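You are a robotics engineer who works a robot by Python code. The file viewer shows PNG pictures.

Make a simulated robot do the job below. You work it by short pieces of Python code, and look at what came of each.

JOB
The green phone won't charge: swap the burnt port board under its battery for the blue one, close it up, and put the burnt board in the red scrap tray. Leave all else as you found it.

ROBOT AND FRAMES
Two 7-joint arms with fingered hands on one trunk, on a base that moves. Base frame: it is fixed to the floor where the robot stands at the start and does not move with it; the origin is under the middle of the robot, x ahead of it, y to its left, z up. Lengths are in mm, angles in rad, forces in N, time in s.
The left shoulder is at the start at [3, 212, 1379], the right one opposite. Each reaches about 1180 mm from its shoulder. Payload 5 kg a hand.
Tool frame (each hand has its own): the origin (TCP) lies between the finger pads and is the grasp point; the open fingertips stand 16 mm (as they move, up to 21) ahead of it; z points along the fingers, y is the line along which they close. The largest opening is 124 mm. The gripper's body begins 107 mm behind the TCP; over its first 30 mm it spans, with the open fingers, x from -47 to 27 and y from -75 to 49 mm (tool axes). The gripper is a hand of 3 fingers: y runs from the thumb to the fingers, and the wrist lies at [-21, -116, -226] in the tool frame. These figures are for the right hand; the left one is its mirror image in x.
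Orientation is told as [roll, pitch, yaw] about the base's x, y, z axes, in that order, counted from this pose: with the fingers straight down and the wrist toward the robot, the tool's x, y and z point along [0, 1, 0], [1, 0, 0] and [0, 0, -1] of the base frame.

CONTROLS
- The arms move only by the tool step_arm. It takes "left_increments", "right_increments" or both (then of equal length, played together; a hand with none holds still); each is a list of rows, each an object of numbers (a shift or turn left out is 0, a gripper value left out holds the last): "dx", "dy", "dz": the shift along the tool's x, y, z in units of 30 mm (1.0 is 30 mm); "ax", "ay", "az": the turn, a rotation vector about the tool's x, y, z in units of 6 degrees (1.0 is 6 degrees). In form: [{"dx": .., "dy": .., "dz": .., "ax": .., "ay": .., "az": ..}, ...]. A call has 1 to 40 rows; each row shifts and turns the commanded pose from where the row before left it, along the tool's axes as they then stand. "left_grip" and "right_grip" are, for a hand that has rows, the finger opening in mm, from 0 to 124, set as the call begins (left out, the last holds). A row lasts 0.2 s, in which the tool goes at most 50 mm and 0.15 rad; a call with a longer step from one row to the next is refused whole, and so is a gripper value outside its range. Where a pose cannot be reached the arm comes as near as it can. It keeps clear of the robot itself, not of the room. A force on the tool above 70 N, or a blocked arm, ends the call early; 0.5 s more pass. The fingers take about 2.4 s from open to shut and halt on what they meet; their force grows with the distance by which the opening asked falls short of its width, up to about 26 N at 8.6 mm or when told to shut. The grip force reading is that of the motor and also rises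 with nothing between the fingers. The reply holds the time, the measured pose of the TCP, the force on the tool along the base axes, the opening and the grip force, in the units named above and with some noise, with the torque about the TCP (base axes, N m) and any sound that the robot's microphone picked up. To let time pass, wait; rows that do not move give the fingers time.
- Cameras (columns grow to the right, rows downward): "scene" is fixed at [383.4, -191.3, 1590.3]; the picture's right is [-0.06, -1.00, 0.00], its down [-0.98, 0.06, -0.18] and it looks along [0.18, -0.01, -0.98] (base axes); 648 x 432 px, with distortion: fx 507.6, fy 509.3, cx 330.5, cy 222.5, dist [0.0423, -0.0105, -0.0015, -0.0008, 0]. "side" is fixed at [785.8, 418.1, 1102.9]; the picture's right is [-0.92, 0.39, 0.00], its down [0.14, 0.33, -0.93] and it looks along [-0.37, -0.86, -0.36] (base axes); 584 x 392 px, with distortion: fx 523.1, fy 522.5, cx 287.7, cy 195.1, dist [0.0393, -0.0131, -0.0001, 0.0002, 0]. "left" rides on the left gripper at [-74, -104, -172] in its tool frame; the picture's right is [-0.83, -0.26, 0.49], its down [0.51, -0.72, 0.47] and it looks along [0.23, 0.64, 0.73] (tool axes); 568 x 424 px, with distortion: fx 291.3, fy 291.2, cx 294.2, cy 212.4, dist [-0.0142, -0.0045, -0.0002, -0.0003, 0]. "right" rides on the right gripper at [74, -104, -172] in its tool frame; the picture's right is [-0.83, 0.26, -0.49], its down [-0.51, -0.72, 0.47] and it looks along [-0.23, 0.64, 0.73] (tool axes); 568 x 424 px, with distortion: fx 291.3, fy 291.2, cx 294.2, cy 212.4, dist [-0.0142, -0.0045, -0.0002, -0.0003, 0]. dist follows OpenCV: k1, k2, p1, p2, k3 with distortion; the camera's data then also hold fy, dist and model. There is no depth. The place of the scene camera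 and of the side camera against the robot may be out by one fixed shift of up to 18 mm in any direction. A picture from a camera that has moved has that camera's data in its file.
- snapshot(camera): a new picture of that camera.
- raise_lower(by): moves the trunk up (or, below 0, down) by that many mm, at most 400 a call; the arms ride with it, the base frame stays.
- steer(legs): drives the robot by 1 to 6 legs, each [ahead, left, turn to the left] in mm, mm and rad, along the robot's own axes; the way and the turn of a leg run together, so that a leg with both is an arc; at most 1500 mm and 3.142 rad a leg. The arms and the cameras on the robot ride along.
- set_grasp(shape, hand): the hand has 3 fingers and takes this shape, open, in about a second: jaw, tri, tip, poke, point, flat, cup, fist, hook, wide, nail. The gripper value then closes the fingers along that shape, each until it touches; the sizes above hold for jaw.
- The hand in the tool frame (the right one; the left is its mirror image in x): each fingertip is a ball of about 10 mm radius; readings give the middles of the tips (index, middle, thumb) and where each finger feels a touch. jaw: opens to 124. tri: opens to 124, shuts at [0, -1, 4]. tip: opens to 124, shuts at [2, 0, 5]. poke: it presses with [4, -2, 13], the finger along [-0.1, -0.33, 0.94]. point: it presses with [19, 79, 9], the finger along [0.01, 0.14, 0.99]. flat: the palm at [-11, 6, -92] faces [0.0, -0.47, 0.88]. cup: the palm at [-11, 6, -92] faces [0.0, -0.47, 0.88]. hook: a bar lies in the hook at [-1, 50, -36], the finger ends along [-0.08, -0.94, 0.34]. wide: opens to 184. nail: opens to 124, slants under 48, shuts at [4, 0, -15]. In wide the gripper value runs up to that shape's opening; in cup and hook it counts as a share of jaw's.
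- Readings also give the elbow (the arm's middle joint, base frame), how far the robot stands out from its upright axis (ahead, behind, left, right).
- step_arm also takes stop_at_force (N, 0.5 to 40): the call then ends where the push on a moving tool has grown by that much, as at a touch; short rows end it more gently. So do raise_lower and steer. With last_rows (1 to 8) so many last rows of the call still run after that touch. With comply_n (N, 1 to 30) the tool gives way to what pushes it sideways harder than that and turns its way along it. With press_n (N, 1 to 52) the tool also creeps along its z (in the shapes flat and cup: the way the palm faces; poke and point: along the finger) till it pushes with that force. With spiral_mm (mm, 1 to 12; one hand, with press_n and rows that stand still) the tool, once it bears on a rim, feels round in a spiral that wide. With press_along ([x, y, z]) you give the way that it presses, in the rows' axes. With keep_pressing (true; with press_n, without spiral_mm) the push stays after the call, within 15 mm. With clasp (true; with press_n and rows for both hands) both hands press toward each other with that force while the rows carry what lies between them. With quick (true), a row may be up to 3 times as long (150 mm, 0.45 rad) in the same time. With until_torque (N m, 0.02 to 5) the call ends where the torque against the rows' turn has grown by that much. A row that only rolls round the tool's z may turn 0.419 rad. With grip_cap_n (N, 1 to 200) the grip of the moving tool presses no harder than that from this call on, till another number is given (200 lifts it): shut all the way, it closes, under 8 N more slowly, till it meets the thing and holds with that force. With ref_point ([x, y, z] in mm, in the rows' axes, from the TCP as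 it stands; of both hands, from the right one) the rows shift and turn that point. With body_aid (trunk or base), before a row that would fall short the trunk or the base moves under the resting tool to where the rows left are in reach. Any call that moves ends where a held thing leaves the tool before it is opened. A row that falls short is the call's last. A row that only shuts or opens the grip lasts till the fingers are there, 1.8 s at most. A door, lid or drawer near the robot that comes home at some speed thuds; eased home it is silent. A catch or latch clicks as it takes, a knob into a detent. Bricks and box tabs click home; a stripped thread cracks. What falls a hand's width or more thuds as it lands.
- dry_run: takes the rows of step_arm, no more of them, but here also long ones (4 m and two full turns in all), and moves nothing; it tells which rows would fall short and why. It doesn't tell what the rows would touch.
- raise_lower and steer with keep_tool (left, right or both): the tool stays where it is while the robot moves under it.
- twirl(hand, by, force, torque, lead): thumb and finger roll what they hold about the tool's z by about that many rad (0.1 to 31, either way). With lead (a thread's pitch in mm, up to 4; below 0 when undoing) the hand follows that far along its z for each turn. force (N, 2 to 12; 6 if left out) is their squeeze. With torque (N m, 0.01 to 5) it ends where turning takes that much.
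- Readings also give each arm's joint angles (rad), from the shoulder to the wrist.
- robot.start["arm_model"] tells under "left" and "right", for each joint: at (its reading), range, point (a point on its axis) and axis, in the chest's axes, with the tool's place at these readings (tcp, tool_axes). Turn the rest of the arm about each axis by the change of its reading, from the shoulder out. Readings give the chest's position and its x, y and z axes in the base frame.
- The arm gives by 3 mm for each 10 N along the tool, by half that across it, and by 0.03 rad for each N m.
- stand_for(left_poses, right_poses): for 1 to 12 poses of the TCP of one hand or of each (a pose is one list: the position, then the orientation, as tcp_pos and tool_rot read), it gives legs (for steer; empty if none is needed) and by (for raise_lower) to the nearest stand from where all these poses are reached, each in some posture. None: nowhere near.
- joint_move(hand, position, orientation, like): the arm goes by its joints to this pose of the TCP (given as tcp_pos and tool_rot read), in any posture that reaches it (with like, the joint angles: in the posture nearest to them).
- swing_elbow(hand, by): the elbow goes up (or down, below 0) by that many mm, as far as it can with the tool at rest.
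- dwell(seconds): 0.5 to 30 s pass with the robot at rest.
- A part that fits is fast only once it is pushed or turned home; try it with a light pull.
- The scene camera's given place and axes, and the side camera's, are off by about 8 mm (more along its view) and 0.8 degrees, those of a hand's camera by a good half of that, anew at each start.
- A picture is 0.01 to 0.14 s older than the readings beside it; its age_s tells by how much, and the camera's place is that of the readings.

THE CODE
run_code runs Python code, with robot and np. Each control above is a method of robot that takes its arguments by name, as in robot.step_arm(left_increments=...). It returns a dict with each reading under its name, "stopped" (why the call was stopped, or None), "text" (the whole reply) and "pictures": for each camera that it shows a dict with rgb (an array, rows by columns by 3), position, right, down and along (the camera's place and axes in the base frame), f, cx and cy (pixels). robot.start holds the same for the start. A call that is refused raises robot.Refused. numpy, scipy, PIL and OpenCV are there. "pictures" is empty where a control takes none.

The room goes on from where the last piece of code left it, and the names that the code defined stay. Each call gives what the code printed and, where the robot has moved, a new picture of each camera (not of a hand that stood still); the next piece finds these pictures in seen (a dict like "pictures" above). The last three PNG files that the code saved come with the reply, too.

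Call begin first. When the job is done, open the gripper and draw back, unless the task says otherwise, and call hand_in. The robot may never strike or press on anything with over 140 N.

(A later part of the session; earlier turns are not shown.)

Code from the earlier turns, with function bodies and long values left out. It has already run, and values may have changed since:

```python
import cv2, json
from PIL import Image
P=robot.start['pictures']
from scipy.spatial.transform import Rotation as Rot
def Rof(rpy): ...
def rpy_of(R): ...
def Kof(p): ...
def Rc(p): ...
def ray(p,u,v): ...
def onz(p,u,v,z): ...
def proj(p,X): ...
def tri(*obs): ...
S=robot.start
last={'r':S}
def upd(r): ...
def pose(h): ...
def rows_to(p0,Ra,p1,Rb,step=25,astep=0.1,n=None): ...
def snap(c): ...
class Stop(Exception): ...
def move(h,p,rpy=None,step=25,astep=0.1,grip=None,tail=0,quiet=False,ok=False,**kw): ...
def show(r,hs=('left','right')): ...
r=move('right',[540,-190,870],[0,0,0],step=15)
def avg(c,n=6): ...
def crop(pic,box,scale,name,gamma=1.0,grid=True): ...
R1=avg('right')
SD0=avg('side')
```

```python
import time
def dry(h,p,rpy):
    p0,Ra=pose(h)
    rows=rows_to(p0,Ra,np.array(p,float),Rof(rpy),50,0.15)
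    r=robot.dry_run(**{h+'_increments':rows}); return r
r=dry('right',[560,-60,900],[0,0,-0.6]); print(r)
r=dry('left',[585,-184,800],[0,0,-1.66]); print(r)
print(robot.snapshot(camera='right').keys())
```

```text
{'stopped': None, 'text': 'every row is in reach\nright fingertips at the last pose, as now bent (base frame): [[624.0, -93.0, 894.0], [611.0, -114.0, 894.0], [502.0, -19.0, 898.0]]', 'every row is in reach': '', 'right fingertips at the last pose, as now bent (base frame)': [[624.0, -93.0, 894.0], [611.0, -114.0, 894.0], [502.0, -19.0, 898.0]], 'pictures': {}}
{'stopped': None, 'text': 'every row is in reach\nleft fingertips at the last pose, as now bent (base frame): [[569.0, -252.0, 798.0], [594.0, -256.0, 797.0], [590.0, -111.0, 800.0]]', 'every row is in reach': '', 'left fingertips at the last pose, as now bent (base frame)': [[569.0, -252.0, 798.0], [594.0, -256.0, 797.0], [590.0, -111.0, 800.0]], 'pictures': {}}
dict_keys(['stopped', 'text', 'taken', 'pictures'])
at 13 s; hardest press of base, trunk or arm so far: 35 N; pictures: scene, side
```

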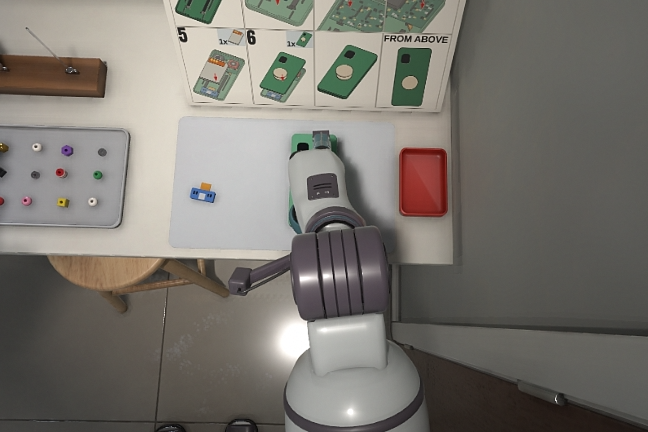

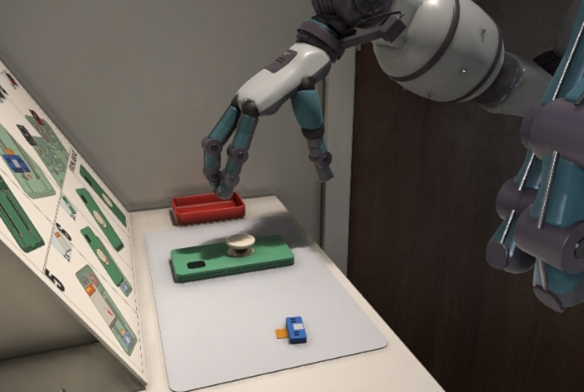

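```python
import pickle
def wall(r=None):
    r=r or last['r']; y=r['robot x, y, heading'][1]-r['stands out'][3]
    return y-(-355-0.09*r['right_elbow'][0])
VR=[R1]
for p,o in [([560,-170,860],[0,0,-0.4]),([570,-160,870],[0,0,-0.9]),([560,-130,900],[0,-0.25,-0.6]),([590,-100,930],[0,-0.2,-0.15]),([580,-70,850],[0,0,-0.1]),([590,-30,820],[0,0,-0.1])]:
    r=move('right',p,o,step=15,astep=0.07,tail=3)
    print('wall',wall())
    VR.append(avg('right',4))
    if wall()<35: break
Image.fromarray(np.vstack([np.hstack([v['rgb'] for v in VR[1:4]]),np.hstack([v['rgb'] for v in VR[4:7]])])).save('a.png')
```

```text
t 15.2 stopped: None
  right pos [559.9, -171.0, 861.3] rot [-0.006, 0.001, -0.408] F [-0.1, 0.1, 0.6] T [0.02, 0.01, -0.02] gap 123.8 gf 0.0 elb [35.9, -150.8, 914.3]
  * left_mean force [-0.22, -0.35, 0.06]
  * right_mean force [0.02, -0.29, -0.02]
wall 118.43099999999998
t 17.5 stopped: None
  right pos [569.8, -159.4, 870.3] rot [0.007, 0.0, -0.897] F [-0.9, -1.3, -0.2] T [0.0, 0.01, -0.01] gap 123.8 gf 0.0 elb [76.2, -148.5, 917.3]
  * left_mean force [-0.25, 0.19, -0.12]
  * right_mean force [-0.21, 0.04, 0.24]
wall 112.05799999999999
t 19.4 stopped: None
  right pos [560.8, -130.1, 900.3] rot [-0.01, -0.246, -0.603] F [0.4, -0.1, -0.9] T [0.0, 0.06, -0.01] gap 123.8 gf 0.1 elb [25.1, -185.7, 926.2]
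  * left_mean force [-0.25, 0.11, 0.29]
  * right_mean force [0.07, 0.38, 0.15]
wall 92.459
t 21.5 stopped: None
  right pos [591.2, -99.3, 930.5] rot [0.006, -0.206, -0.146] F [0.6, -0.6, 0.2] T [-0.01, 0.02, -0.06] gap 123.8 gf 0.0 elb [55.4, -262.1, 958.4]
  * left_mean force [0.17, -0.06, -0.02]
  * right_mean force [0.29, 0.32, -0.23]
wall 10.185999999999979
Traceback (most recent call last):
  File "code10", line 12, in <module>
    Image.fromarray(np.vstack([np.hstack([v['rgb'] for v in VR[1:4]]),np.hstack([v['rgb'] for v in VR[4:7]])])).save('a.png')
                    ~~~~~~~~~^^^^^^^^^^^^^^^^^^^^^^^^^^^^^^^^^^^^^^^^^^^^^^^^^^^^^^^^^^^^^^^^^^^^^^^^^^^^^^^^^
ValueError: all the input array dimensions except for the concatenation axis must match exactly, but along dimension 1, the array at index 0 has size 1704 and the array at index 1 has size 568
at 22 s; hardest press of base, trunk or arm so far: 35 N; pictures: scene, right, side
```

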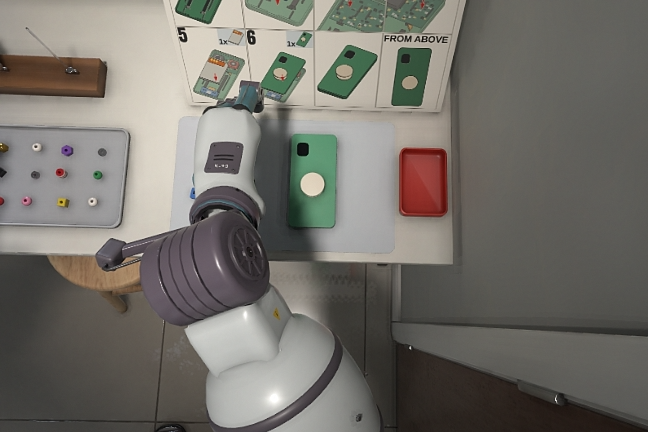

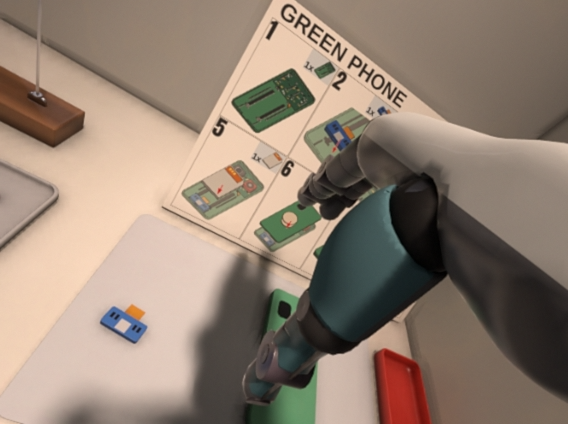

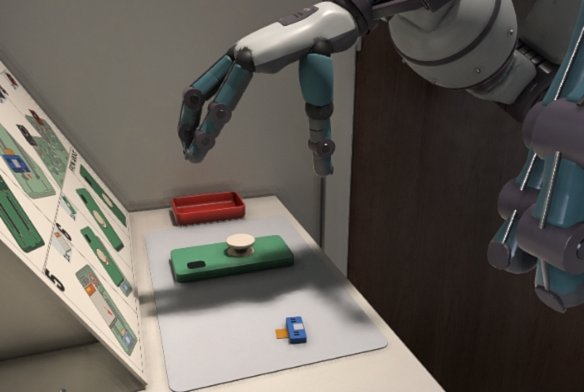

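```python
r=upd(robot.steer(legs=[[0,80,0],[0,0,-0.25]]))
show(r);print(r['robot x, y, heading'],r['stands out'])
def wall(r=None):
    r=r or last['r']; e=r['right_elbow']
    return e[1]-90-(-355-0.09*e[0])
print(wall())
```

```text
t 24.1 stopped: None
  left pos [555.2, 216.9, 994.7] rot [-0.005, -0.02, -0.258] F [-0.7, -0.2, -0.2] T [0.0, 0.0, 0.0] gap 123.9 gf 0.1 elb [296.9, 630.1, 1005.7]
  right pos [504.6, -160.7, 929.4] rot [0.006, -0.206, -0.402] F [0.5, -0.7, -0.6] T [0.02, 0.01, -0.01] gap 123.8 gf 0.1 elb [-53.1, -182.7, 960.6]
[-4.1, 252.5, -0.251] [678.0, 260.0, 533.0, 519.0]
77.52100000000002
at 24 s; hardest press of base, trunk or arm so far: 35 N; pictures: scene, right, left, side
```

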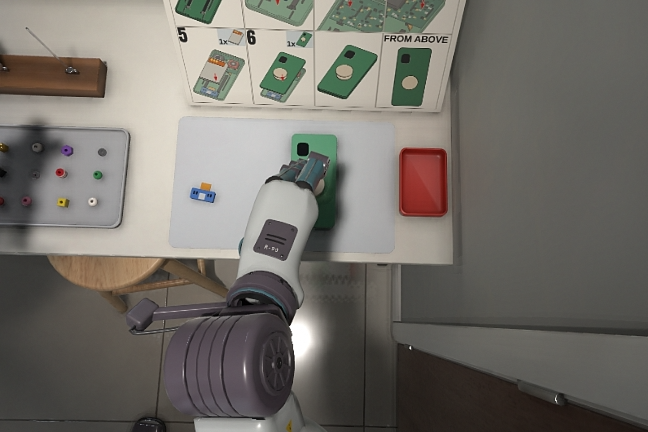

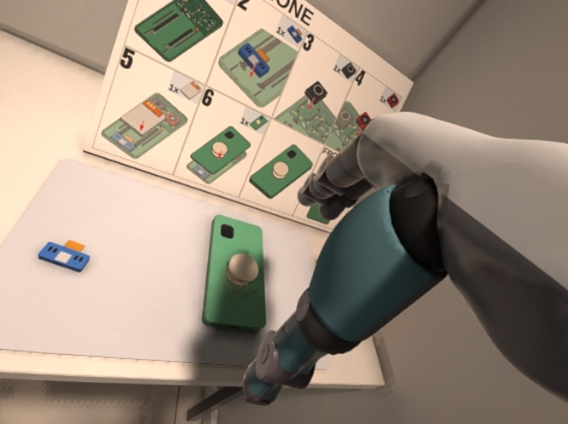

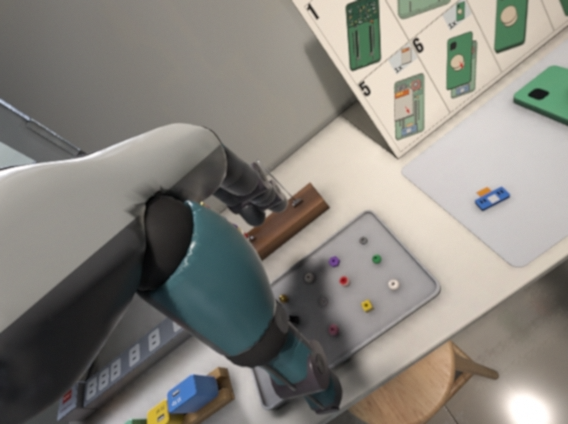

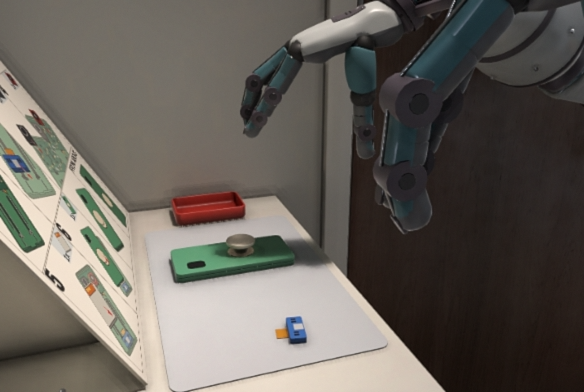

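```python
VR_old=VR; VR=[avg('right',4)]
def montage(vs,name,cols=3):
    ims=[v['rgb'] for v in vs]
    while len(ims)%cols: ims.append(ims[0]*0)
    Image.fromarray(np.vstack([np.hstack(ims[i:i+cols]) for i in range(0,len(ims),cols)])).save(name)
for p,o in [([570,-130,870],[0,0,-0.35]),([580,-60,830],[0,0,-0.3]),([590,-100,880],[0.25,0,-0.5]),([570,-160,860],[0,0,-1.0]),([570,-200,850],[-0.2,0,-0.7]),([590,-230,850],[0,0.15,-0.4]),([600,-200,900],[0,-0.2,-0.3]),([570,-200,860],[0,0,-0.1])]:
    r=move('right',p,o,step=15,astep=0.07,tail=3,quiet=True)
    print(r['right_tcp_pos'],r['right_elbow'],'wall',wall())
    VR.append(avg('right',4))
    if wall()<45: break
montage(VR,'a.png')
```

```text
[572.2, -129.1, 878.9] [41.1, -164.9, 958.3] wall 103.799
[580.3, -59.5, 831.5] [41.5, -126.5, 941.6] wall 142.235
[591.8, -99.1, 879.6] [36.2, -123.4, 939.1] wall 144.85799999999998
[569.0, -160.8, 860.0] [72.7, -84.3, 936.3] wall 187.243
[570.0, -200.0, 849.3] [72.7, -146.0, 959.7] wall 125.543
[588.8, -230.6, 850.5] [78.1, -189.1, 981.1] wall 82.92899999999997
[601.5, -200.4, 900.2] [25.4, -177.2, 961.0] wall 90.08600000000001
[568.5, -199.7, 858.5] [22.3, -217.9, 986.2] wall 49.10700000000003
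at 40 s; hardest press of base, trunk or arm so far: 35 N; pictures: scene, right, side, a.png
```

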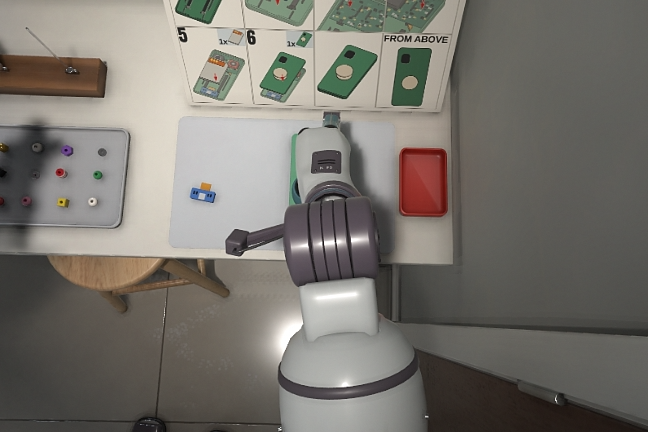

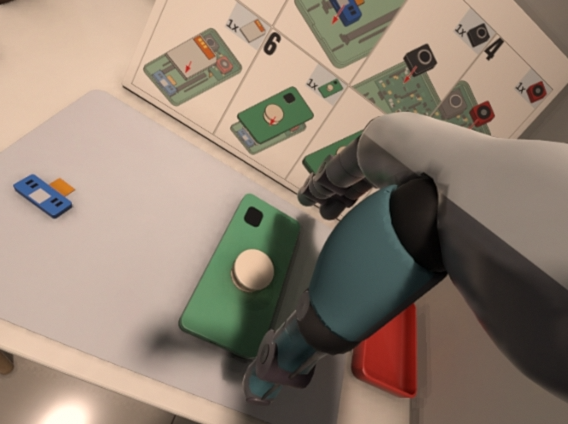

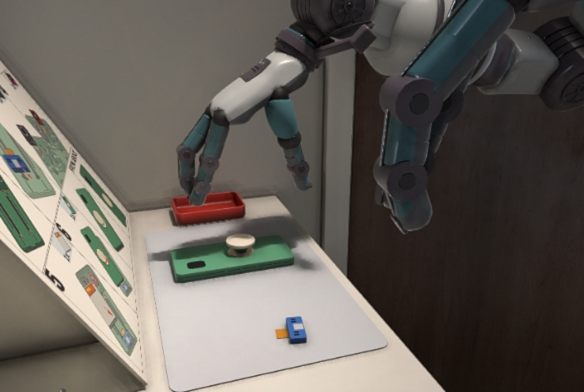

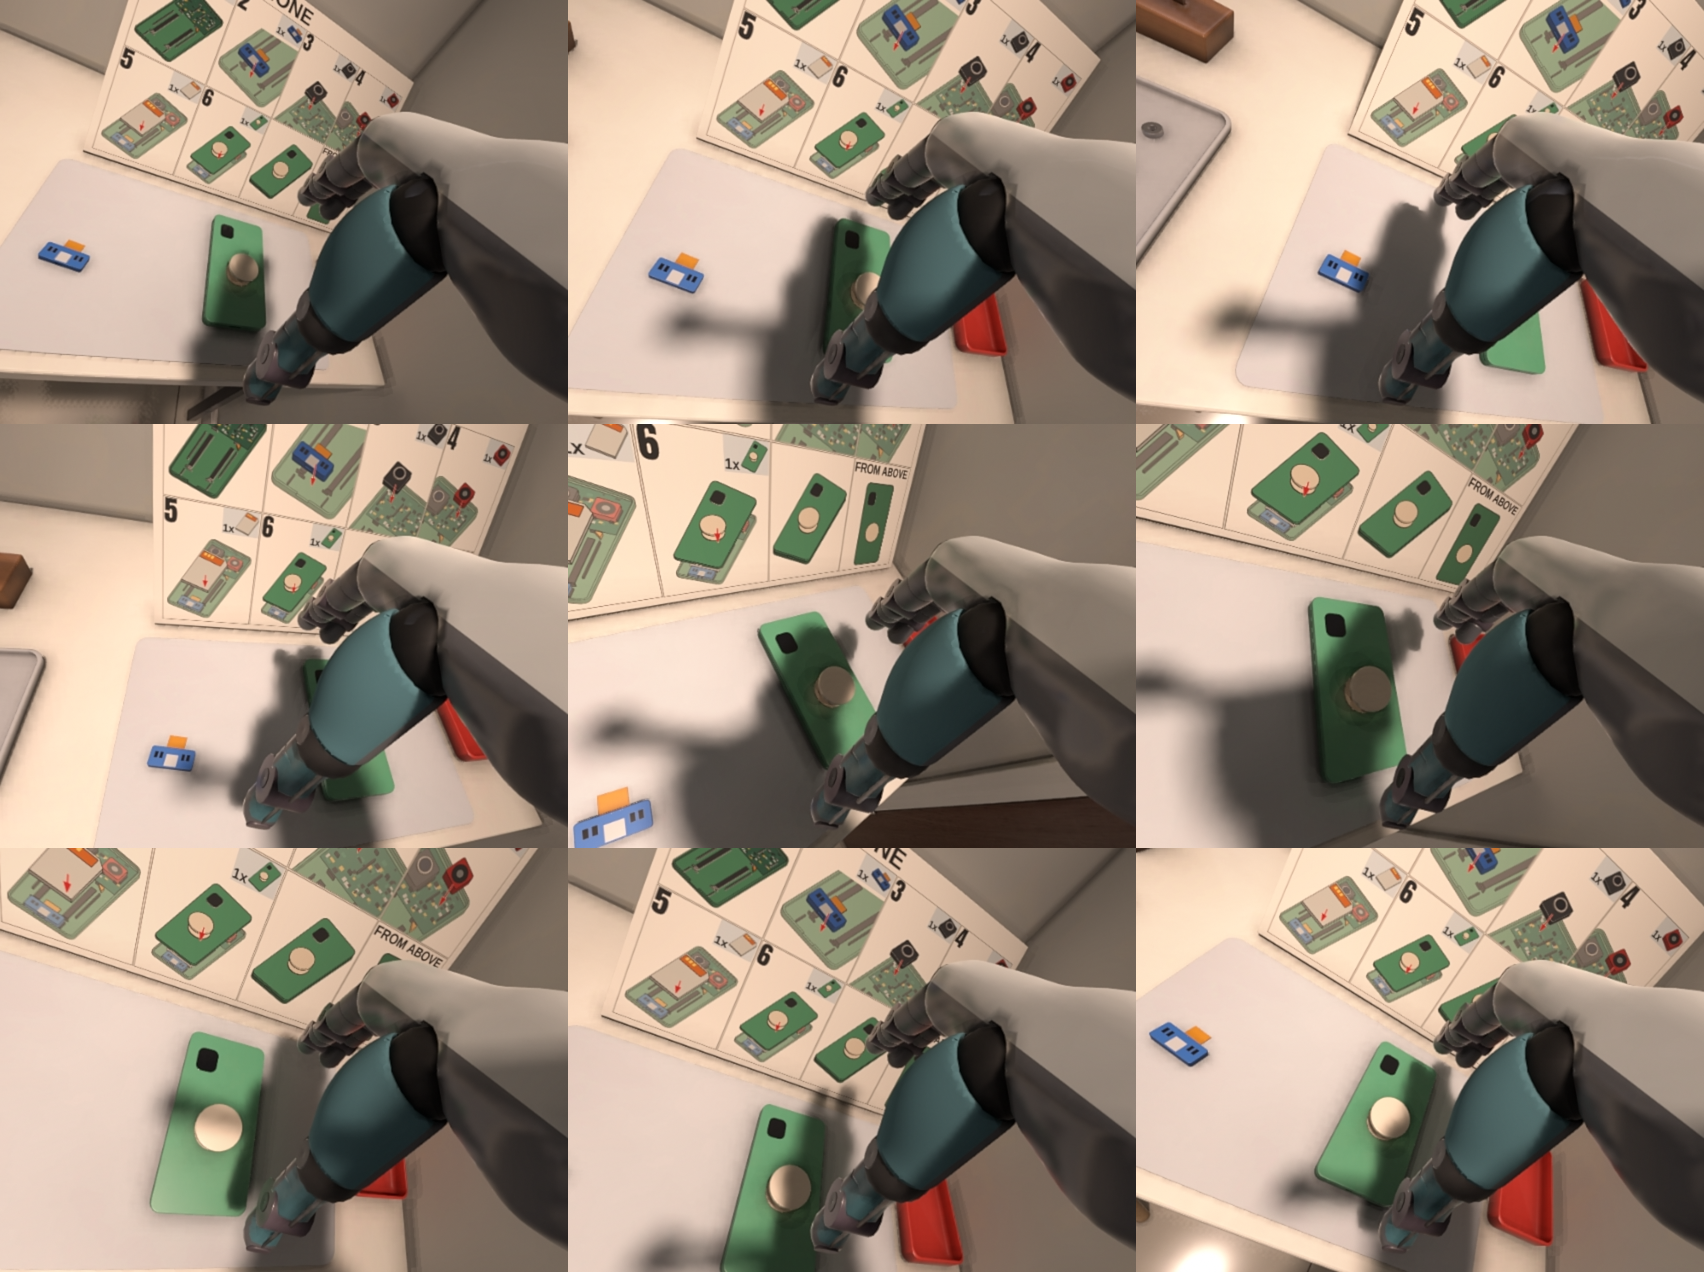

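```python
r=move('right',[490,-195,890],[0,0,-0.45],step=15,astep=0.07,tail=1);print(wall())
r=move('right',[380,-200,890],[0,0,-0.45],step=15,astep=0.07,tail=1);print(wall())
VL=[]
for p,o in [([560,60,930],[0,0,-0.6]),([570,-10,860],[0,0,-0.6]),([590,-40,900],[0,-0.2,-0.4]),([590,-60,860],[0.2,0,-0.9])]:
    r=move('left',p,o,step=20,astep=0.08,tail=3,quiet=True)
    print(r['left_tcp_pos'],r['left_tool_rot'],r['left_elbow'],'wall',wall())
    VL.append(avg('left',4))
montage(VL,'a.png',2)
```

```text
t 41.7 stopped: None
  right pos [491.1, -195.4, 890.3] rot [0.001, -0.004, -0.446] F [-0.1, 0.0, -0.2] T [-0.02, -0.01, 0.0] gap 123.8 gf 0.1 elb [-38.0, -187.7, 960.1]
73.88
t 43.6 stopped: None
  right pos [379.2, -199.3, 891.4] rot [-0.002, -0.003, -0.448] F [-0.1, -0.9, 0.3] T [0.01, 0.02, -0.02] gap 123.8 gf 0.2 elb [-156.4, -200.9, 977.7]
50.024
[560.9, 59.1, 940.2] [0.004, -0.013, -0.601] [330.6, 527.0, 996.0] wall 50.024
[568.5, -9.8, 857.5] [0.004, -0.001, -0.6] [321.4, 470.0, 982.1] wall 50.024
[591.9, -40.0, 900.8] [-0.002, -0.194, -0.395] [305.5, 438.4, 972.1] wall 50.024
[589.7, -59.8, 859.3] [0.2, -0.002, -0.904] [364.9, 434.6, 1014.8] wall 50.024
at 52 s; hardest press of base, trunk or arm so far: 35 N; pictures: scene, right, left, side, a.png
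```

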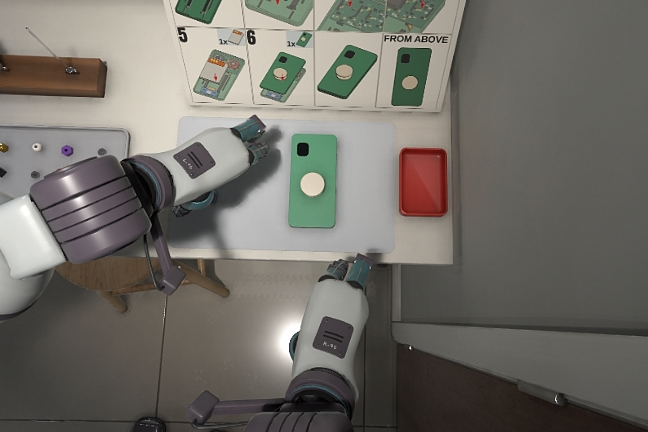

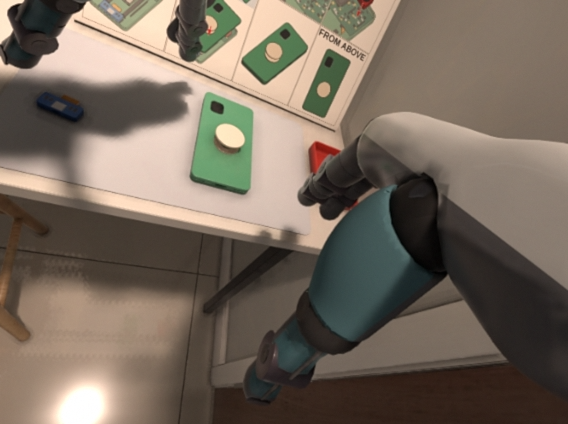

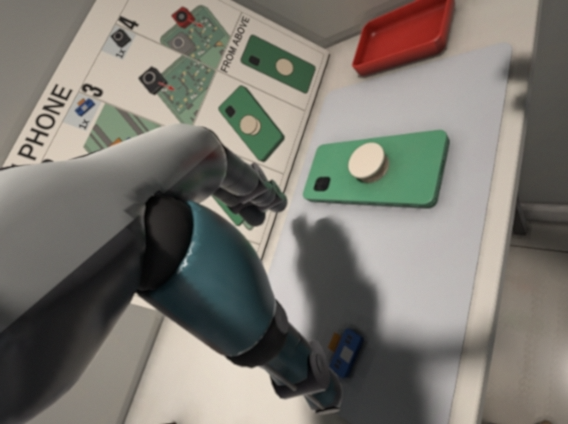

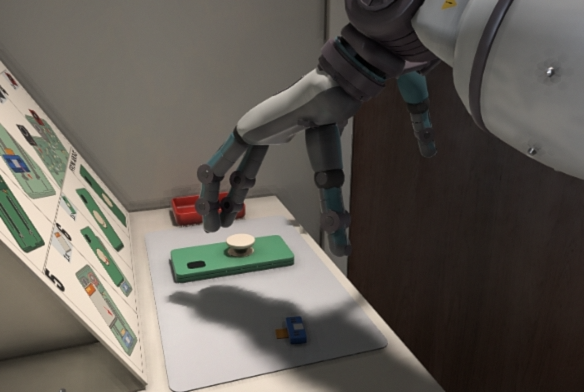

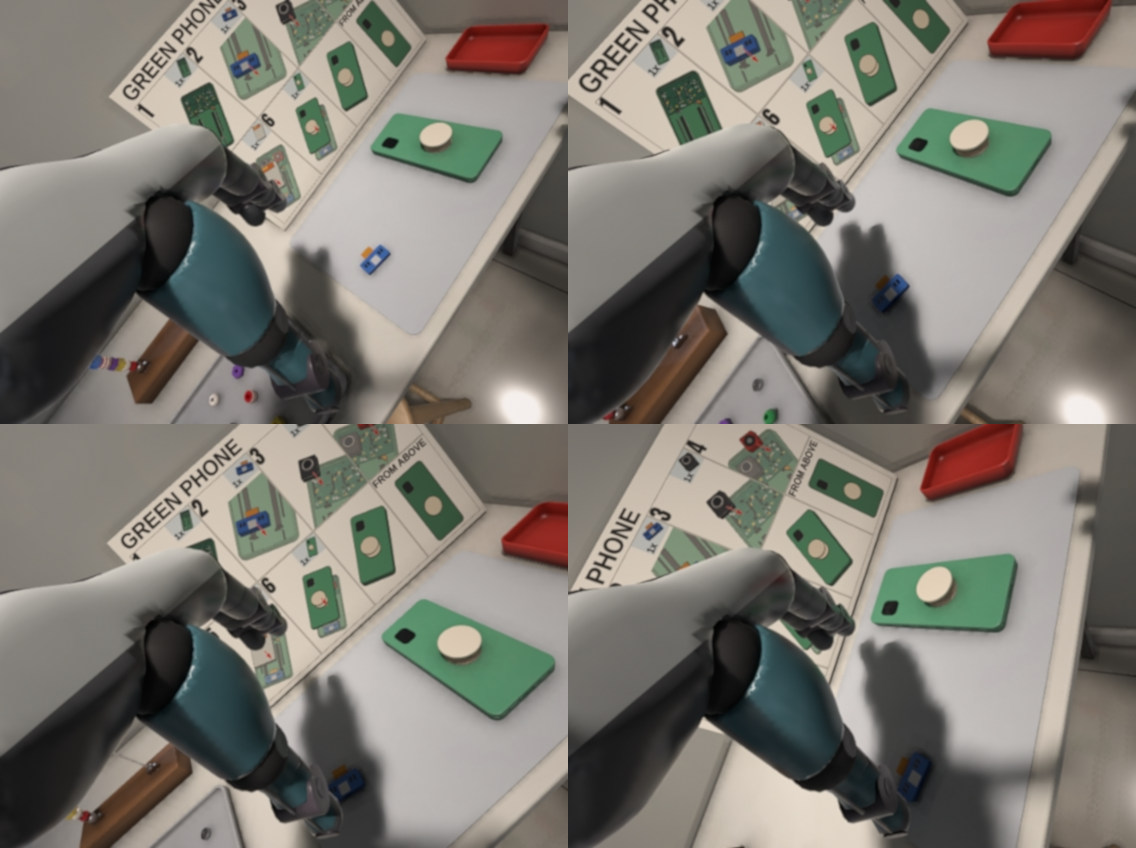

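```python
for p,o in [([590,-110,870],[-0.2,-0.1,-0.9]),([610,-150,860],[0,-0.2,-1.2]),([630,-130,860],[0,0,-1.66]),([620,-20,840],[0,0,-1.66]),([620,-70,850],[0,0,-1.2])]:
    r=move('left',p,o,step=20,astep=0.08,tail=3,quiet=True)
    print(r['left_tcp_pos'],r['left_tool_rot'],r['left_elbow'],'wall',wall(),r['chest position'])
    VL.append(avg('left',4))
montage(VL[4:],'a.png',3)
pickle.dump((VR,VL,VR_old,P,SD0),open('views.pkl','wb'))
```

```text
[589.5, -111.4, 871.9] [-0.198, -0.101, -0.901] [351.6, 422.2, 1007.3] wall 50.024 [-19.0, 254.6, 1383.8]
[611.5, -149.4, 859.1] [-0.003, -0.199, -1.202] [380.5, 405.3, 1033.7] wall 50.024 [-19.0, 254.8, 1383.8]
[627.7, -130.2, 860.4] [0.0, -0.006, -1.658] [430.0, 364.6, 1097.2] wall 50.024 [-19.0, 254.7, 1383.8]
[619.8, -20.3, 841.9] [0.004, 0.001, -1.66] [426.1, 474.0, 1076.2] wall 50.024 [-18.7, 254.2, 1383.6]
[622.3, -71.0, 848.6] [0.001, 0.006, -1.199] [409.1, 439.8, 1057.7] wall 50.024 [-18.9, 254.8, 1383.8]
at 61 s; hardest press of base, trunk or arm so far: 35 N; pictures: scene, left, side, a.png
```

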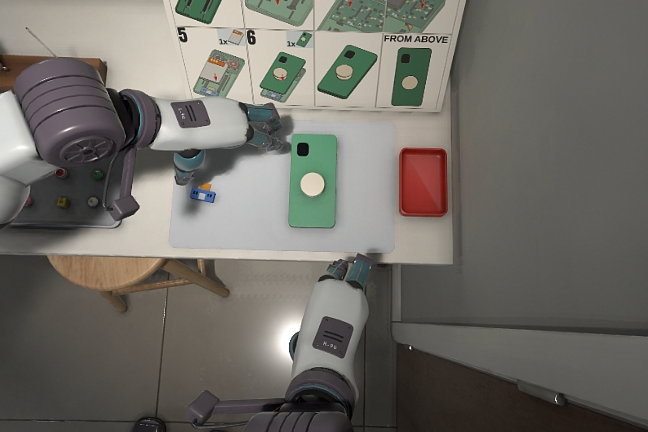

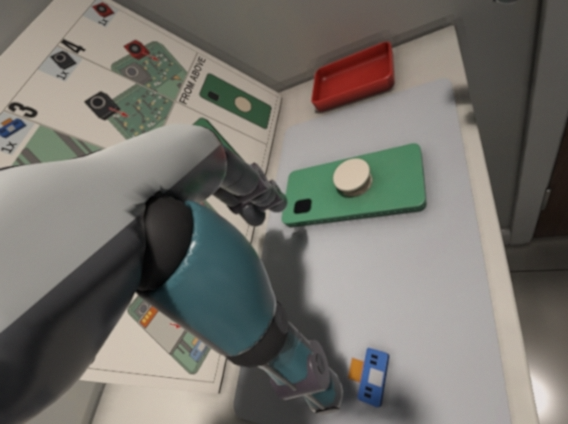

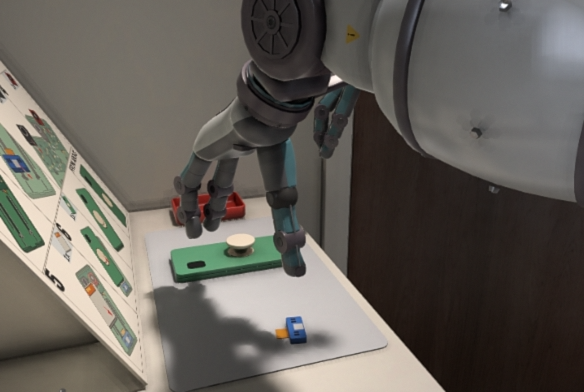

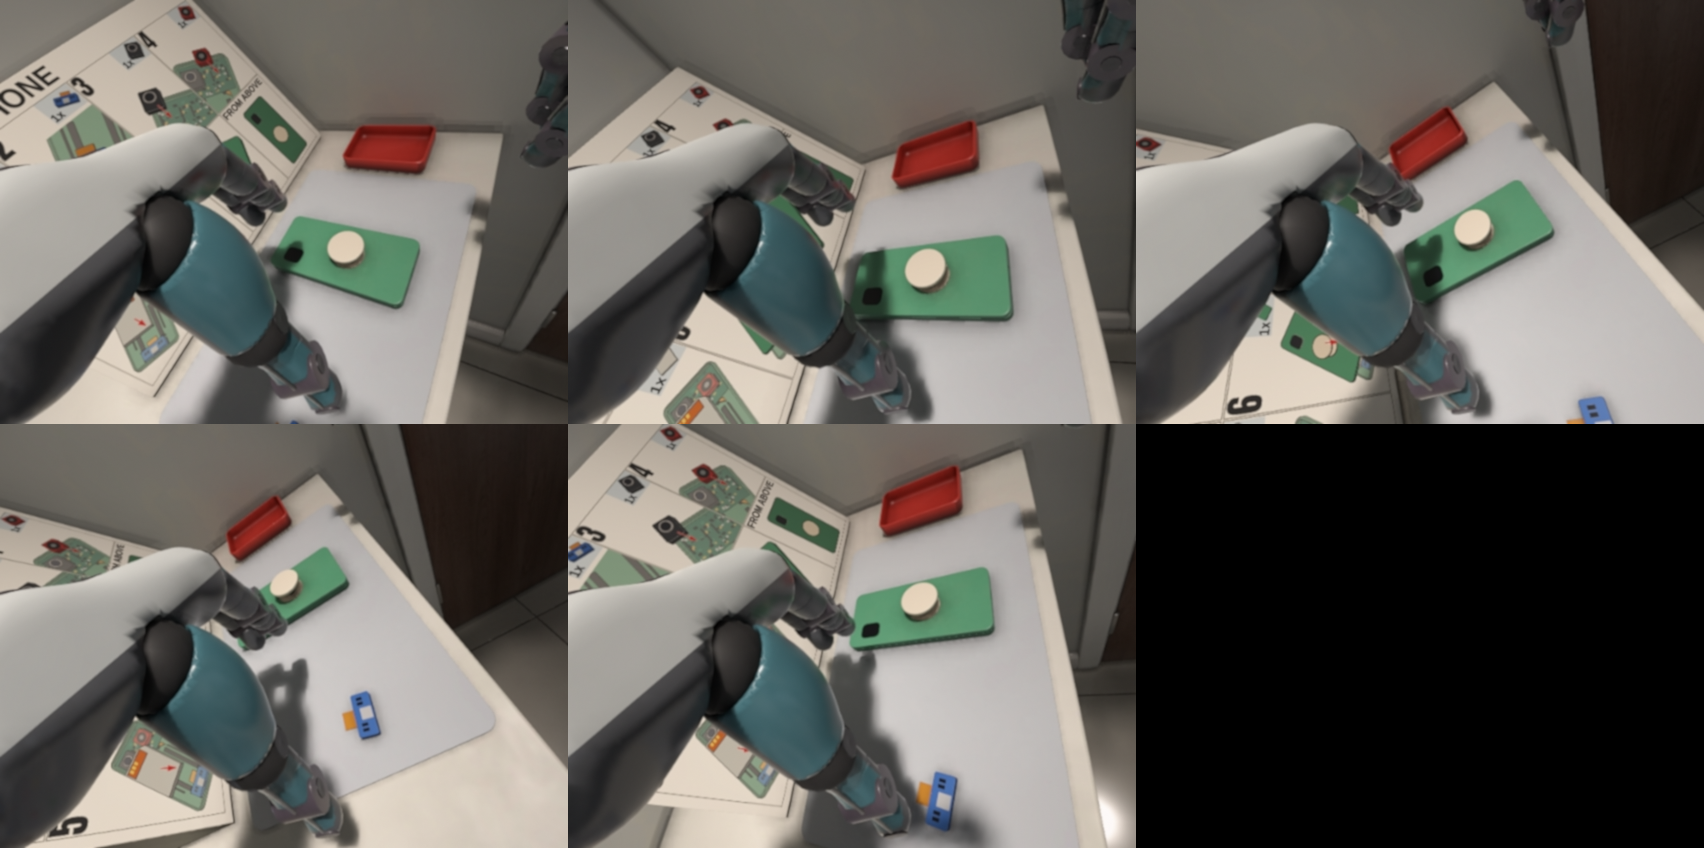

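```python
def corr(p,d):
    q=dict(p); R=Rc(p); q['position']=np.array(p['position'])+R@d[:3]
    R2=R@Rot.from_rotvec(d[3:6]).as_matrix(); q['right'],q['down'],q['along']=R2.T
    return q
def fproj(p,X):
    c=(X-p['position'])@Rc(p); x=c[...,0]/c[...,2];y=c[...,1]/c[...,2];k=p['dist'];r2=x*x+y*y
    f=1+k[0]*r2+k[1]*r2*r2
    xd=x*f+2*k[2]*x*y+k[3]*(r2+2*x*x); yd=y*f+k[2]*(r2+2*y*y)+2*k[3]*x*y
    uv=np.stack([p['f']*xd+p['cx'],p['fy']*yd+p['cy']],-1)
    uv[(c[...,2]<=1)|(r2>2.2)]=-1e4
    return uv
def rect(p,O,U,V,w,h,res,mask=None,interp=cv2.INTER_CUBIC):
    a,b=np.meshgrid(np.arange(int(w/res))*res,np.arange(int(h/res))*res)
    X=np.array(O)+a[...,None]*np.array(U)+b[...,None]*np.array(V)
    uv=fproj(p,X).astype(np.float32)
    im=cv2.remap(p['rgb'],uv[...,0],uv[...,1],interp)
    m=np.ones(p['rgb'].shape[:2],np.uint8) if mask is None else mask
    m=m.copy(); m[:3]=0;m[-3:]=0;m[:,:3]=0;m[:,-3:]=0
    return im,cv2.remap(m,uv[...,0],uv[...,1],cv2.INTER_NEAREST)
mR=np.ones((424,568),np.uint8)
cv2.fillPoly(mR,[np.array([(292,200),(318,152),(350,135),(375,108),(420,108),(568,135),(568,410),(500,365),(440,290),(360,350),(320,370),(310,392),(270,410),(238,405),(240,370),(260,328),(295,295),(318,225),(300,215)])],0)
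mL=np.ones((424,568),np.uint8)
cv2.fillPoly(mL,[np.array([(0,165),(110,145),(180,118),(215,125),(250,160),(292,195),(290,215),(255,232),(280,295),(330,350),(348,410),(320,420),(275,398),(225,365),(145,305),(60,385),(0,424)])],0)
bl=np.array([748,8,762.]);br=np.array([713,-400,762.]);U=(br-bl)/np.linalg.norm(br-bl)
t=np.array([835,-16,1044.])-bl;t-=U*(t@U);V=-t/np.linalg.norm(t)
O=bl-V*300
views=[('right',v,mR) for v in VR]+[('left',v,mL) for v in VL]
sc=avg('scene',4)
views+= [('scene',P['scene'],None),('side',SD0,None)]
rs=[rect(v,O,U,V,420,310,0.5,m) for c,v,m in views]
ims=[cv2.resize(i*m[...,None],None,fx=.4,fy=.4,interpolation=cv2.INTER_AREA) for i,m in rs]
Image.fromarray(np.vstack([np.hstack(ims[i:i+5]) for i in range(0,20,5)])).save('a.png')
```

```text
at 61 s; hardest press of base, trunk or arm so far: 35 N; pictures: a.png
```

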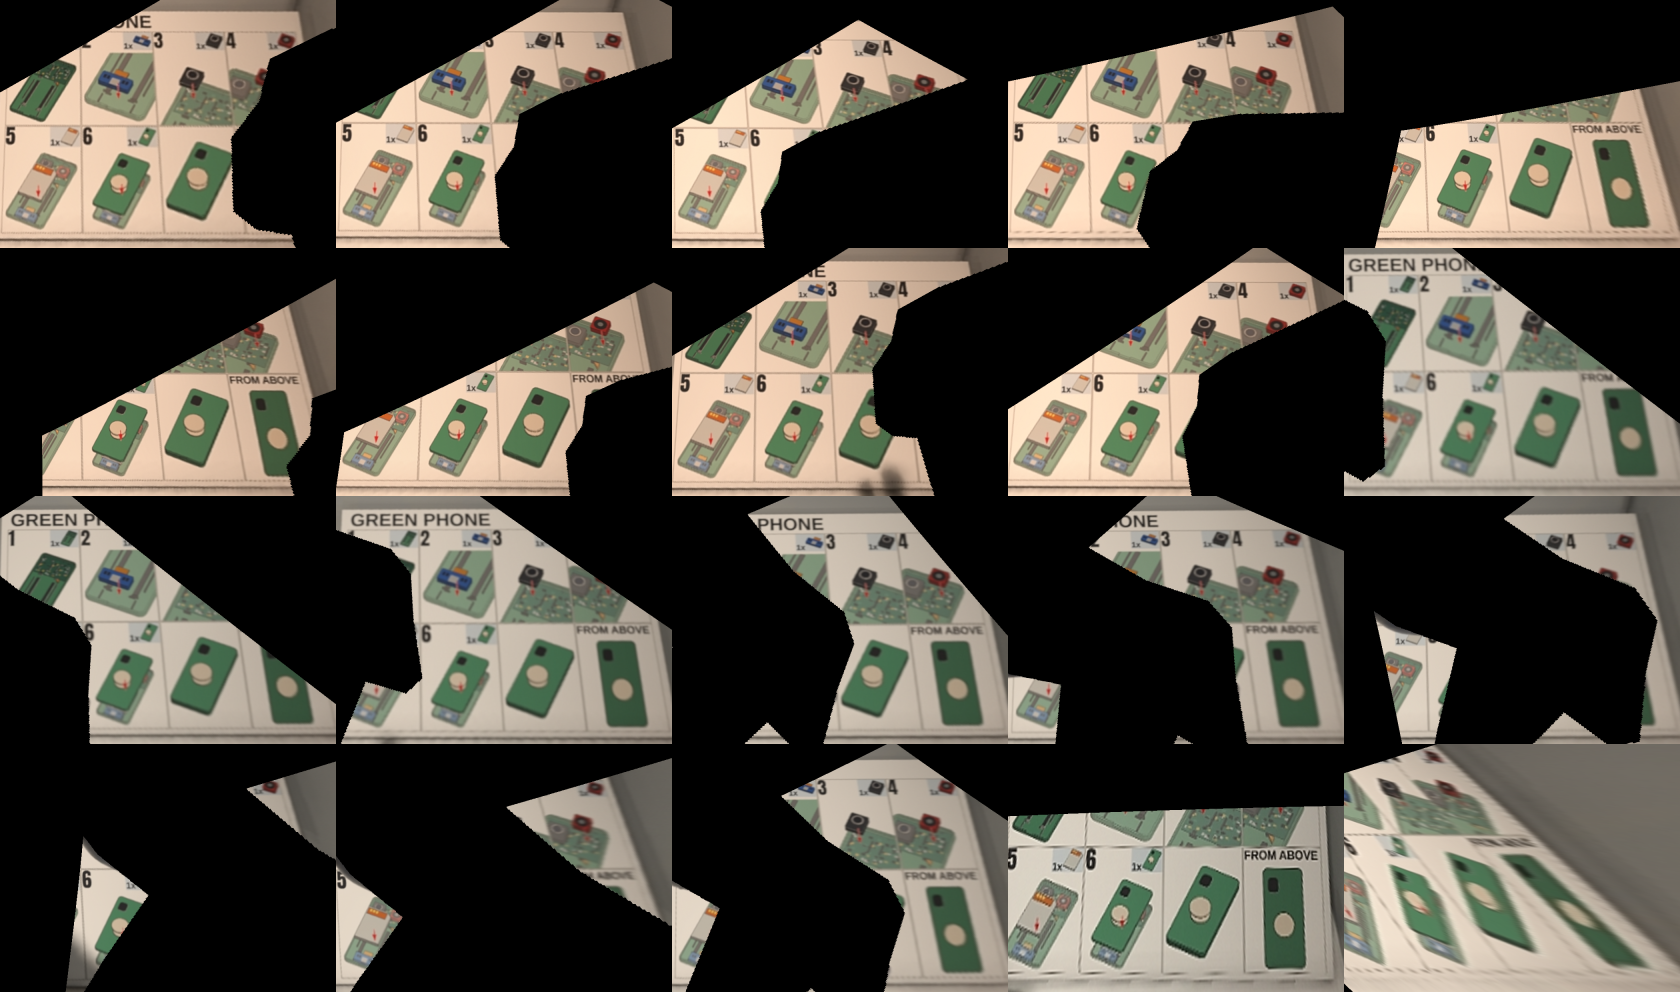

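```python
from scipy.optimize import least_squares
def rays(p,uv):
    n=cv2.undistortPoints(np.array(uv,float).reshape(-1,1,2),Kof(p),np.array(p['dist'],float)).reshape(-1,2)
    d=np.c_[n,np.ones(len(n))]@Rc(p).T; return d/np.linalg.norm(d,axis=1)[:,None]
sift=cv2.SIFT_create(contrastThreshold=0.015)
ks=[]
for (im,m) in rs[:18]:
    g=cv2.cvtColor(im,cv2.COLOR_RGB2GRAY); k,d=sift.detectAndCompute(g,cv2.erode(m,np.ones((15,15),np.uint8)))
    ks.append((np.array([x.pt for x in k]),d))
pts=[]
for i in range(18):
    for j in range(i+1,18):
        if ks[i][1] is None or ks[j][1] is None: continue
        if np.linalg.norm(views[i][1]['position']-views[j][1]['position'])<70: continue
        mm=cv2.BFMatcher().knnMatch(ks[i][1],ks[j][1],k=2)
        for a,b in mm:
            if a.distance<0.65*b.distance and np.linalg.norm(ks[i][0][a.queryIdx]-ks[j][0][a.trainIdx])<60:
                ob=[]
                for n,q in((i,ks[i][0][a.queryIdx]),(j,ks[j][0][a.trainIdx])):
                    uv=fproj(views[n][1],(O+q[0]*.5*U+q[1]*.5*V)[None])[0]; ob.append((views[n][1],*uv))
                X,e=tri(*ob)
                if e[0]<4: pts.append(X)
pts=np.array(pts);print(len(pts))
f=least_squares(lambda a:pts[:,0]-(a[0]+a[1]*pts[:,1]+a[2]*(pts[:,2]-765)),[745,.08,.6],loss='cauchy',f_scale=3)
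print(f.x,np.median(abs(f.fun)))
```

```text
8792
[739.61   0.06   0.56] 4.755758005391954
at 61 s; hardest press of base, trunk or arm so far: 35 N; pictures: none, as the robot has not moved
```

```python
pl=f.x.copy()
def plane_axes(pl):
    Pn=lambda y,z:np.array([pl[0]+pl[1]*y+pl[2]*(z-765),y,z])
    bl=Pn(20,765);U=Pn(-400,765)-bl;U/=np.linalg.norm(U);t=Pn(0,1000)-bl;t-=U*(t@U);V=-t/np.linalg.norm(t)
    return bl-V*320,U,V
def prep(im):
    g=np.log(im.astype(np.float32).mean(2)+10)
    return cv2.GaussianBlur(g,(0,0),2.0)
def subpix(s):
    y,x=np.unravel_index(np.argmax(s),s.shape)
    if y in(0,s.shape[0]-1) or x in (0,s.shape[1]-1): return None
    n=s[y-1:y+2,x-1:x+2].astype(float)
    g=np.array([n[1,2]-n[1,0],n[2,1]-n[0,1]])/2
    H=np.array([[n[1,2]-2*n[1,1]+n[1,0],(n[2,2]-n[2,0]-n[0,2]+n[0,0])/4],[0,n[2,1]-2*n[1,1]+n[0,1]]]);H[1,0]=H[0,1]
    try: d=-np.linalg.solve(H,g)
    except: return None
    if abs(d).max()>1: return None
    return x+d[0],y+d[1],s[y,x]
def tracks_on(O,U,V,w,h,res,D,idx,hw=22,sr=30,maxn=150,mind=25,thr=0.9,region=None):
    rs={i:rect(corr(views[i][1],D[views[i][0]]),O,U,V,w,h,res,views[i][2]) for i in idx}
    G={i:prep(rs[i][0]) for i in idx}
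    M={i:cv2.erode(rs[i][1],np.ones((2*hw+5,2*hw+5),np.uint8),borderValue=0) for i in idx}
    done=[];T=[]
    for ref in idx:
        if views[ref][0]=='side': continue
        mm=M[ref].copy()
        if region is not None: mm*=region
        for q in done: cv2.circle(mm,q,mind,0,-1)
        c=cv2.goodFeaturesToTrack(G[ref],maxn,0.05,mind,mask=mm,blockSize=15)
        if c is None: continue
        for x,y in c.reshape(-1,2).astype(int):
            tp=G[ref][y-hw:y+hw+1,x-hw:x+hw+1]
            if tp.shape!=(2*hw+1,2*hw+1) or tp.std()<0.06: continue
            ob=[]
            for i in idx:
                if not M[i][y,x]: continue
                x0=max(0,x-hw-sr);y0=max(0,y-hw-sr)
                s=cv2.matchTemplate(G[i][y0:y+hw+sr+1,x0:x+hw+sr+1],tp,cv2.TM_CCOEFF_NORMED)
                b=subpix(s)
                if b is None or b[2]<thr: continue
                a_,b_=b[0]+x0+hw,b[1]+y0+hw
                if not M[i][int(b_),int(a_)]: continue
                uv=fproj(corr(views[i][1],D[views[i][0]]),(O+a_*res*U+b_*res*V)[None])[0]
                ob.append((i,uv))
            if len(ob)>=3: T.append((O+x*res*U+y*res*V,ob));done.append((int(x),int(y)))
    return T
from scipy.sparse import lil_matrix
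cams=['right','left','scene','side']
def ba(T,D,nplane=None,pose_sig=(0.25,0.0008),px=0.25):
    nv=len(views);vi=np.array([i for X,ob in T for i,uv in ob]);ti=np.array([k for k,(X,ob) in enumerate(T) for o in ob]);UV=np.array([uv for X,ob in T for i,uv in ob])
    sc=np.array([1,1,1,.002,.002,.002])
    x0=np.r_[np.concatenate([D[c]/sc for c in cams]),np.zeros(6*nv),np.concatenate([X for X,ob in T])]
    def fun(x):
        Dd={c:x[6*k:6*k+6]*sc for k,c in enumerate(cams)};E=x[24:24+6*nv].reshape(-1,6)*sc;X=x[24+6*nv:].reshape(-1,3)
        res=np.zeros_like(UV)
        for i in range(nv):
            m=vi==i
            if m.any(): res[m]=fproj(corr(corr(views[i][1],E[i]),Dd[views[i][0]]),X[ti[m]])-UV[m]
        res=res/px; n=np.linalg.norm(res,axis=1,keepdims=True)+1e-9; res=res*np.sqrt(4*np.log1p(n*n/4))/n
        pr=np.concatenate([Dd[c]/np.array([8,8,8,.014,.014,.014]) for c in cams])
        return np.r_[res.ravel(),pr,(E/np.array([pose_sig[0]]*3+[pose_sig[1]]*3)).ravel()]
    J=lil_matrix((2*len(UV)+24+6*nv,len(x0)),dtype=int)
    for k,(i,t) in enumerate(zip(vi,ti)):
        c=cams.index(views[i][0]);J[2*k:2*k+2,6*c:6*c+6]=1;J[2*k:2*k+2,24+6*i:30+6*i]=1;J[2*k:2*k+2,24+6*nv+3*t:27+6*nv+3*t]=1
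    for k in range(24+6*nv): J[2*len(UV)+k,k]=1
    from scipy.optimize._numdiff import approx_derivative,group_columns
    import scipy.sparse as sp
    grp=group_columns(J);x=x0.copy();lam=1e-3;r=fun(x)
    for it in range(40):
        Jm=approx_derivative(fun,x,method='2-point',abs_step=1e-4,sparsity=(J,grp));H=(Jm.T@Jm).toarray();g=Jm.T@r
        while lam<1e6:
            dx=-np.linalg.solve(H+lam*np.eye(len(x)),g);r2=fun(x+dx)
            if r2@r2<r@r: break
            lam*=10
        dc=r@r-r2@r2;x=x+dx;r=r2;lam=max(lam/10,1e-6)
        if dc<0.02: break
    C=np.linalg.inv(H)
    Dd={c:x[6*k:6*k+6]*sc for k,c in enumerate(cams)}
    e=np.linalg.norm(r[:2*len(UV)].reshape(-1,2),axis=1)*px
    print('it',it,'n',len(T),len(UV),'med px',np.median(e),{c:(int(sum(views[i][0]==c for i in vi))) for c in cams})
    for k,c in enumerate(cams): print(c,Dd[c][:3],np.degrees(Dd[c][3:]),'sd',np.sqrt(np.diag(C))[6*k:6*k+3])
    return Dd,x[24:24+6*nv].reshape(-1,6)*sc,x[24+6*nv:].reshape(-1,3)
D={c:np.zeros(6) for c in cams}
t0=time.time()
for it in range(2):
    O,U,V=plane_axes(pl)
    T=tracks_on(O,U,V,430,320,0.5,D,list(range(19)),sr=40 if it==0 else 10,mind=32)
    D,E,X=ba(T,D,px=1 if it==0 else .25)
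    f=least_squares(lambda a:X[:,0]-(a[0]+a[1]*X[:,1]+a[2]*(X[:,2]-765)),pl,loss='cauchy',f_scale=1);pl=f.x
    print(pl,np.median(abs(f.fun)),time.time()-t0)
```

```text
it 23 n 136 1024 med px 0.15873855925364716 {'right': 547, 'left': 405, 'scene': 72, 'side': 0}
right [0.98 2.72 2.66] [-0.11  0.25  0.07] sd [0.8  0.78 0.66]
left [ 0.64 -3.75  3.19] [-0.51 -0.01  0.19] sd [0.75 1.07 0.73]
scene [ 7.29  4.11 19.98] [0.06 0.49 0.23] sd [4.84 5.18 2.58]
side [0. 0. 0.] [0. 0. 0.] sd [8. 8. 8.]
[740.78   0.08   0.58] 0.3916981058637816 5.634374380111694
it 10 n 128 978 med px 0.07199313082046438 {'right': 509, 'left': 402, 'scene': 67, 'side': 0}
right [0.96 3.49 3.28] [-0.25  0.29  0.11] sd [0.43 0.43 0.49]
left [ 1.14 -2.68  4.24] [-0.37  0.13  0.3 ] sd [0.4  0.51 0.5 ]
scene [ 7.55  7.87 23.31] [0.27 0.47 0.4 ] sd [1.89 2.25 1.27]
side [0. 0. 0.] [0. 0. 0.] sd [8. 8. 8.]
[741.59   0.09   0.58] 0.16496374493021904 11.993024349212646
at 61 s; hardest press of base, trunk or arm so far: 35 N; pictures: none, as the robot has not moved
```

```python
O,U,V=plane_axes(pl)
Ts=tracks_on(O,U,V,430,320,0.5,D,list(range(20)),sr=30,mind=32)
def top(p,z,xc,yc,w,h,res,mask=None):
    # picture: up = +x, right = -y
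    return rect(p,[xc+h/2,yc+w/2,z],[0,-1,0],[-1,0,0],w,h,res,mask)
def cv_(i): return corr(views[i][1],D[views[i][0]])
ims=[]
for i in range(20):
    im,m=top(cv_(i),775,600,-110,300,220,0.7,views[i][2]);ims.append(im*m[...,None])
Image.fromarray(np.vstack([np.hstack(ims[i:i+4]) for i in range(0,20,4)])).save('a.png')
```

```text
at 61 s; hardest press of base, trunk or arm so far: 35 N; pictures: a.png
```

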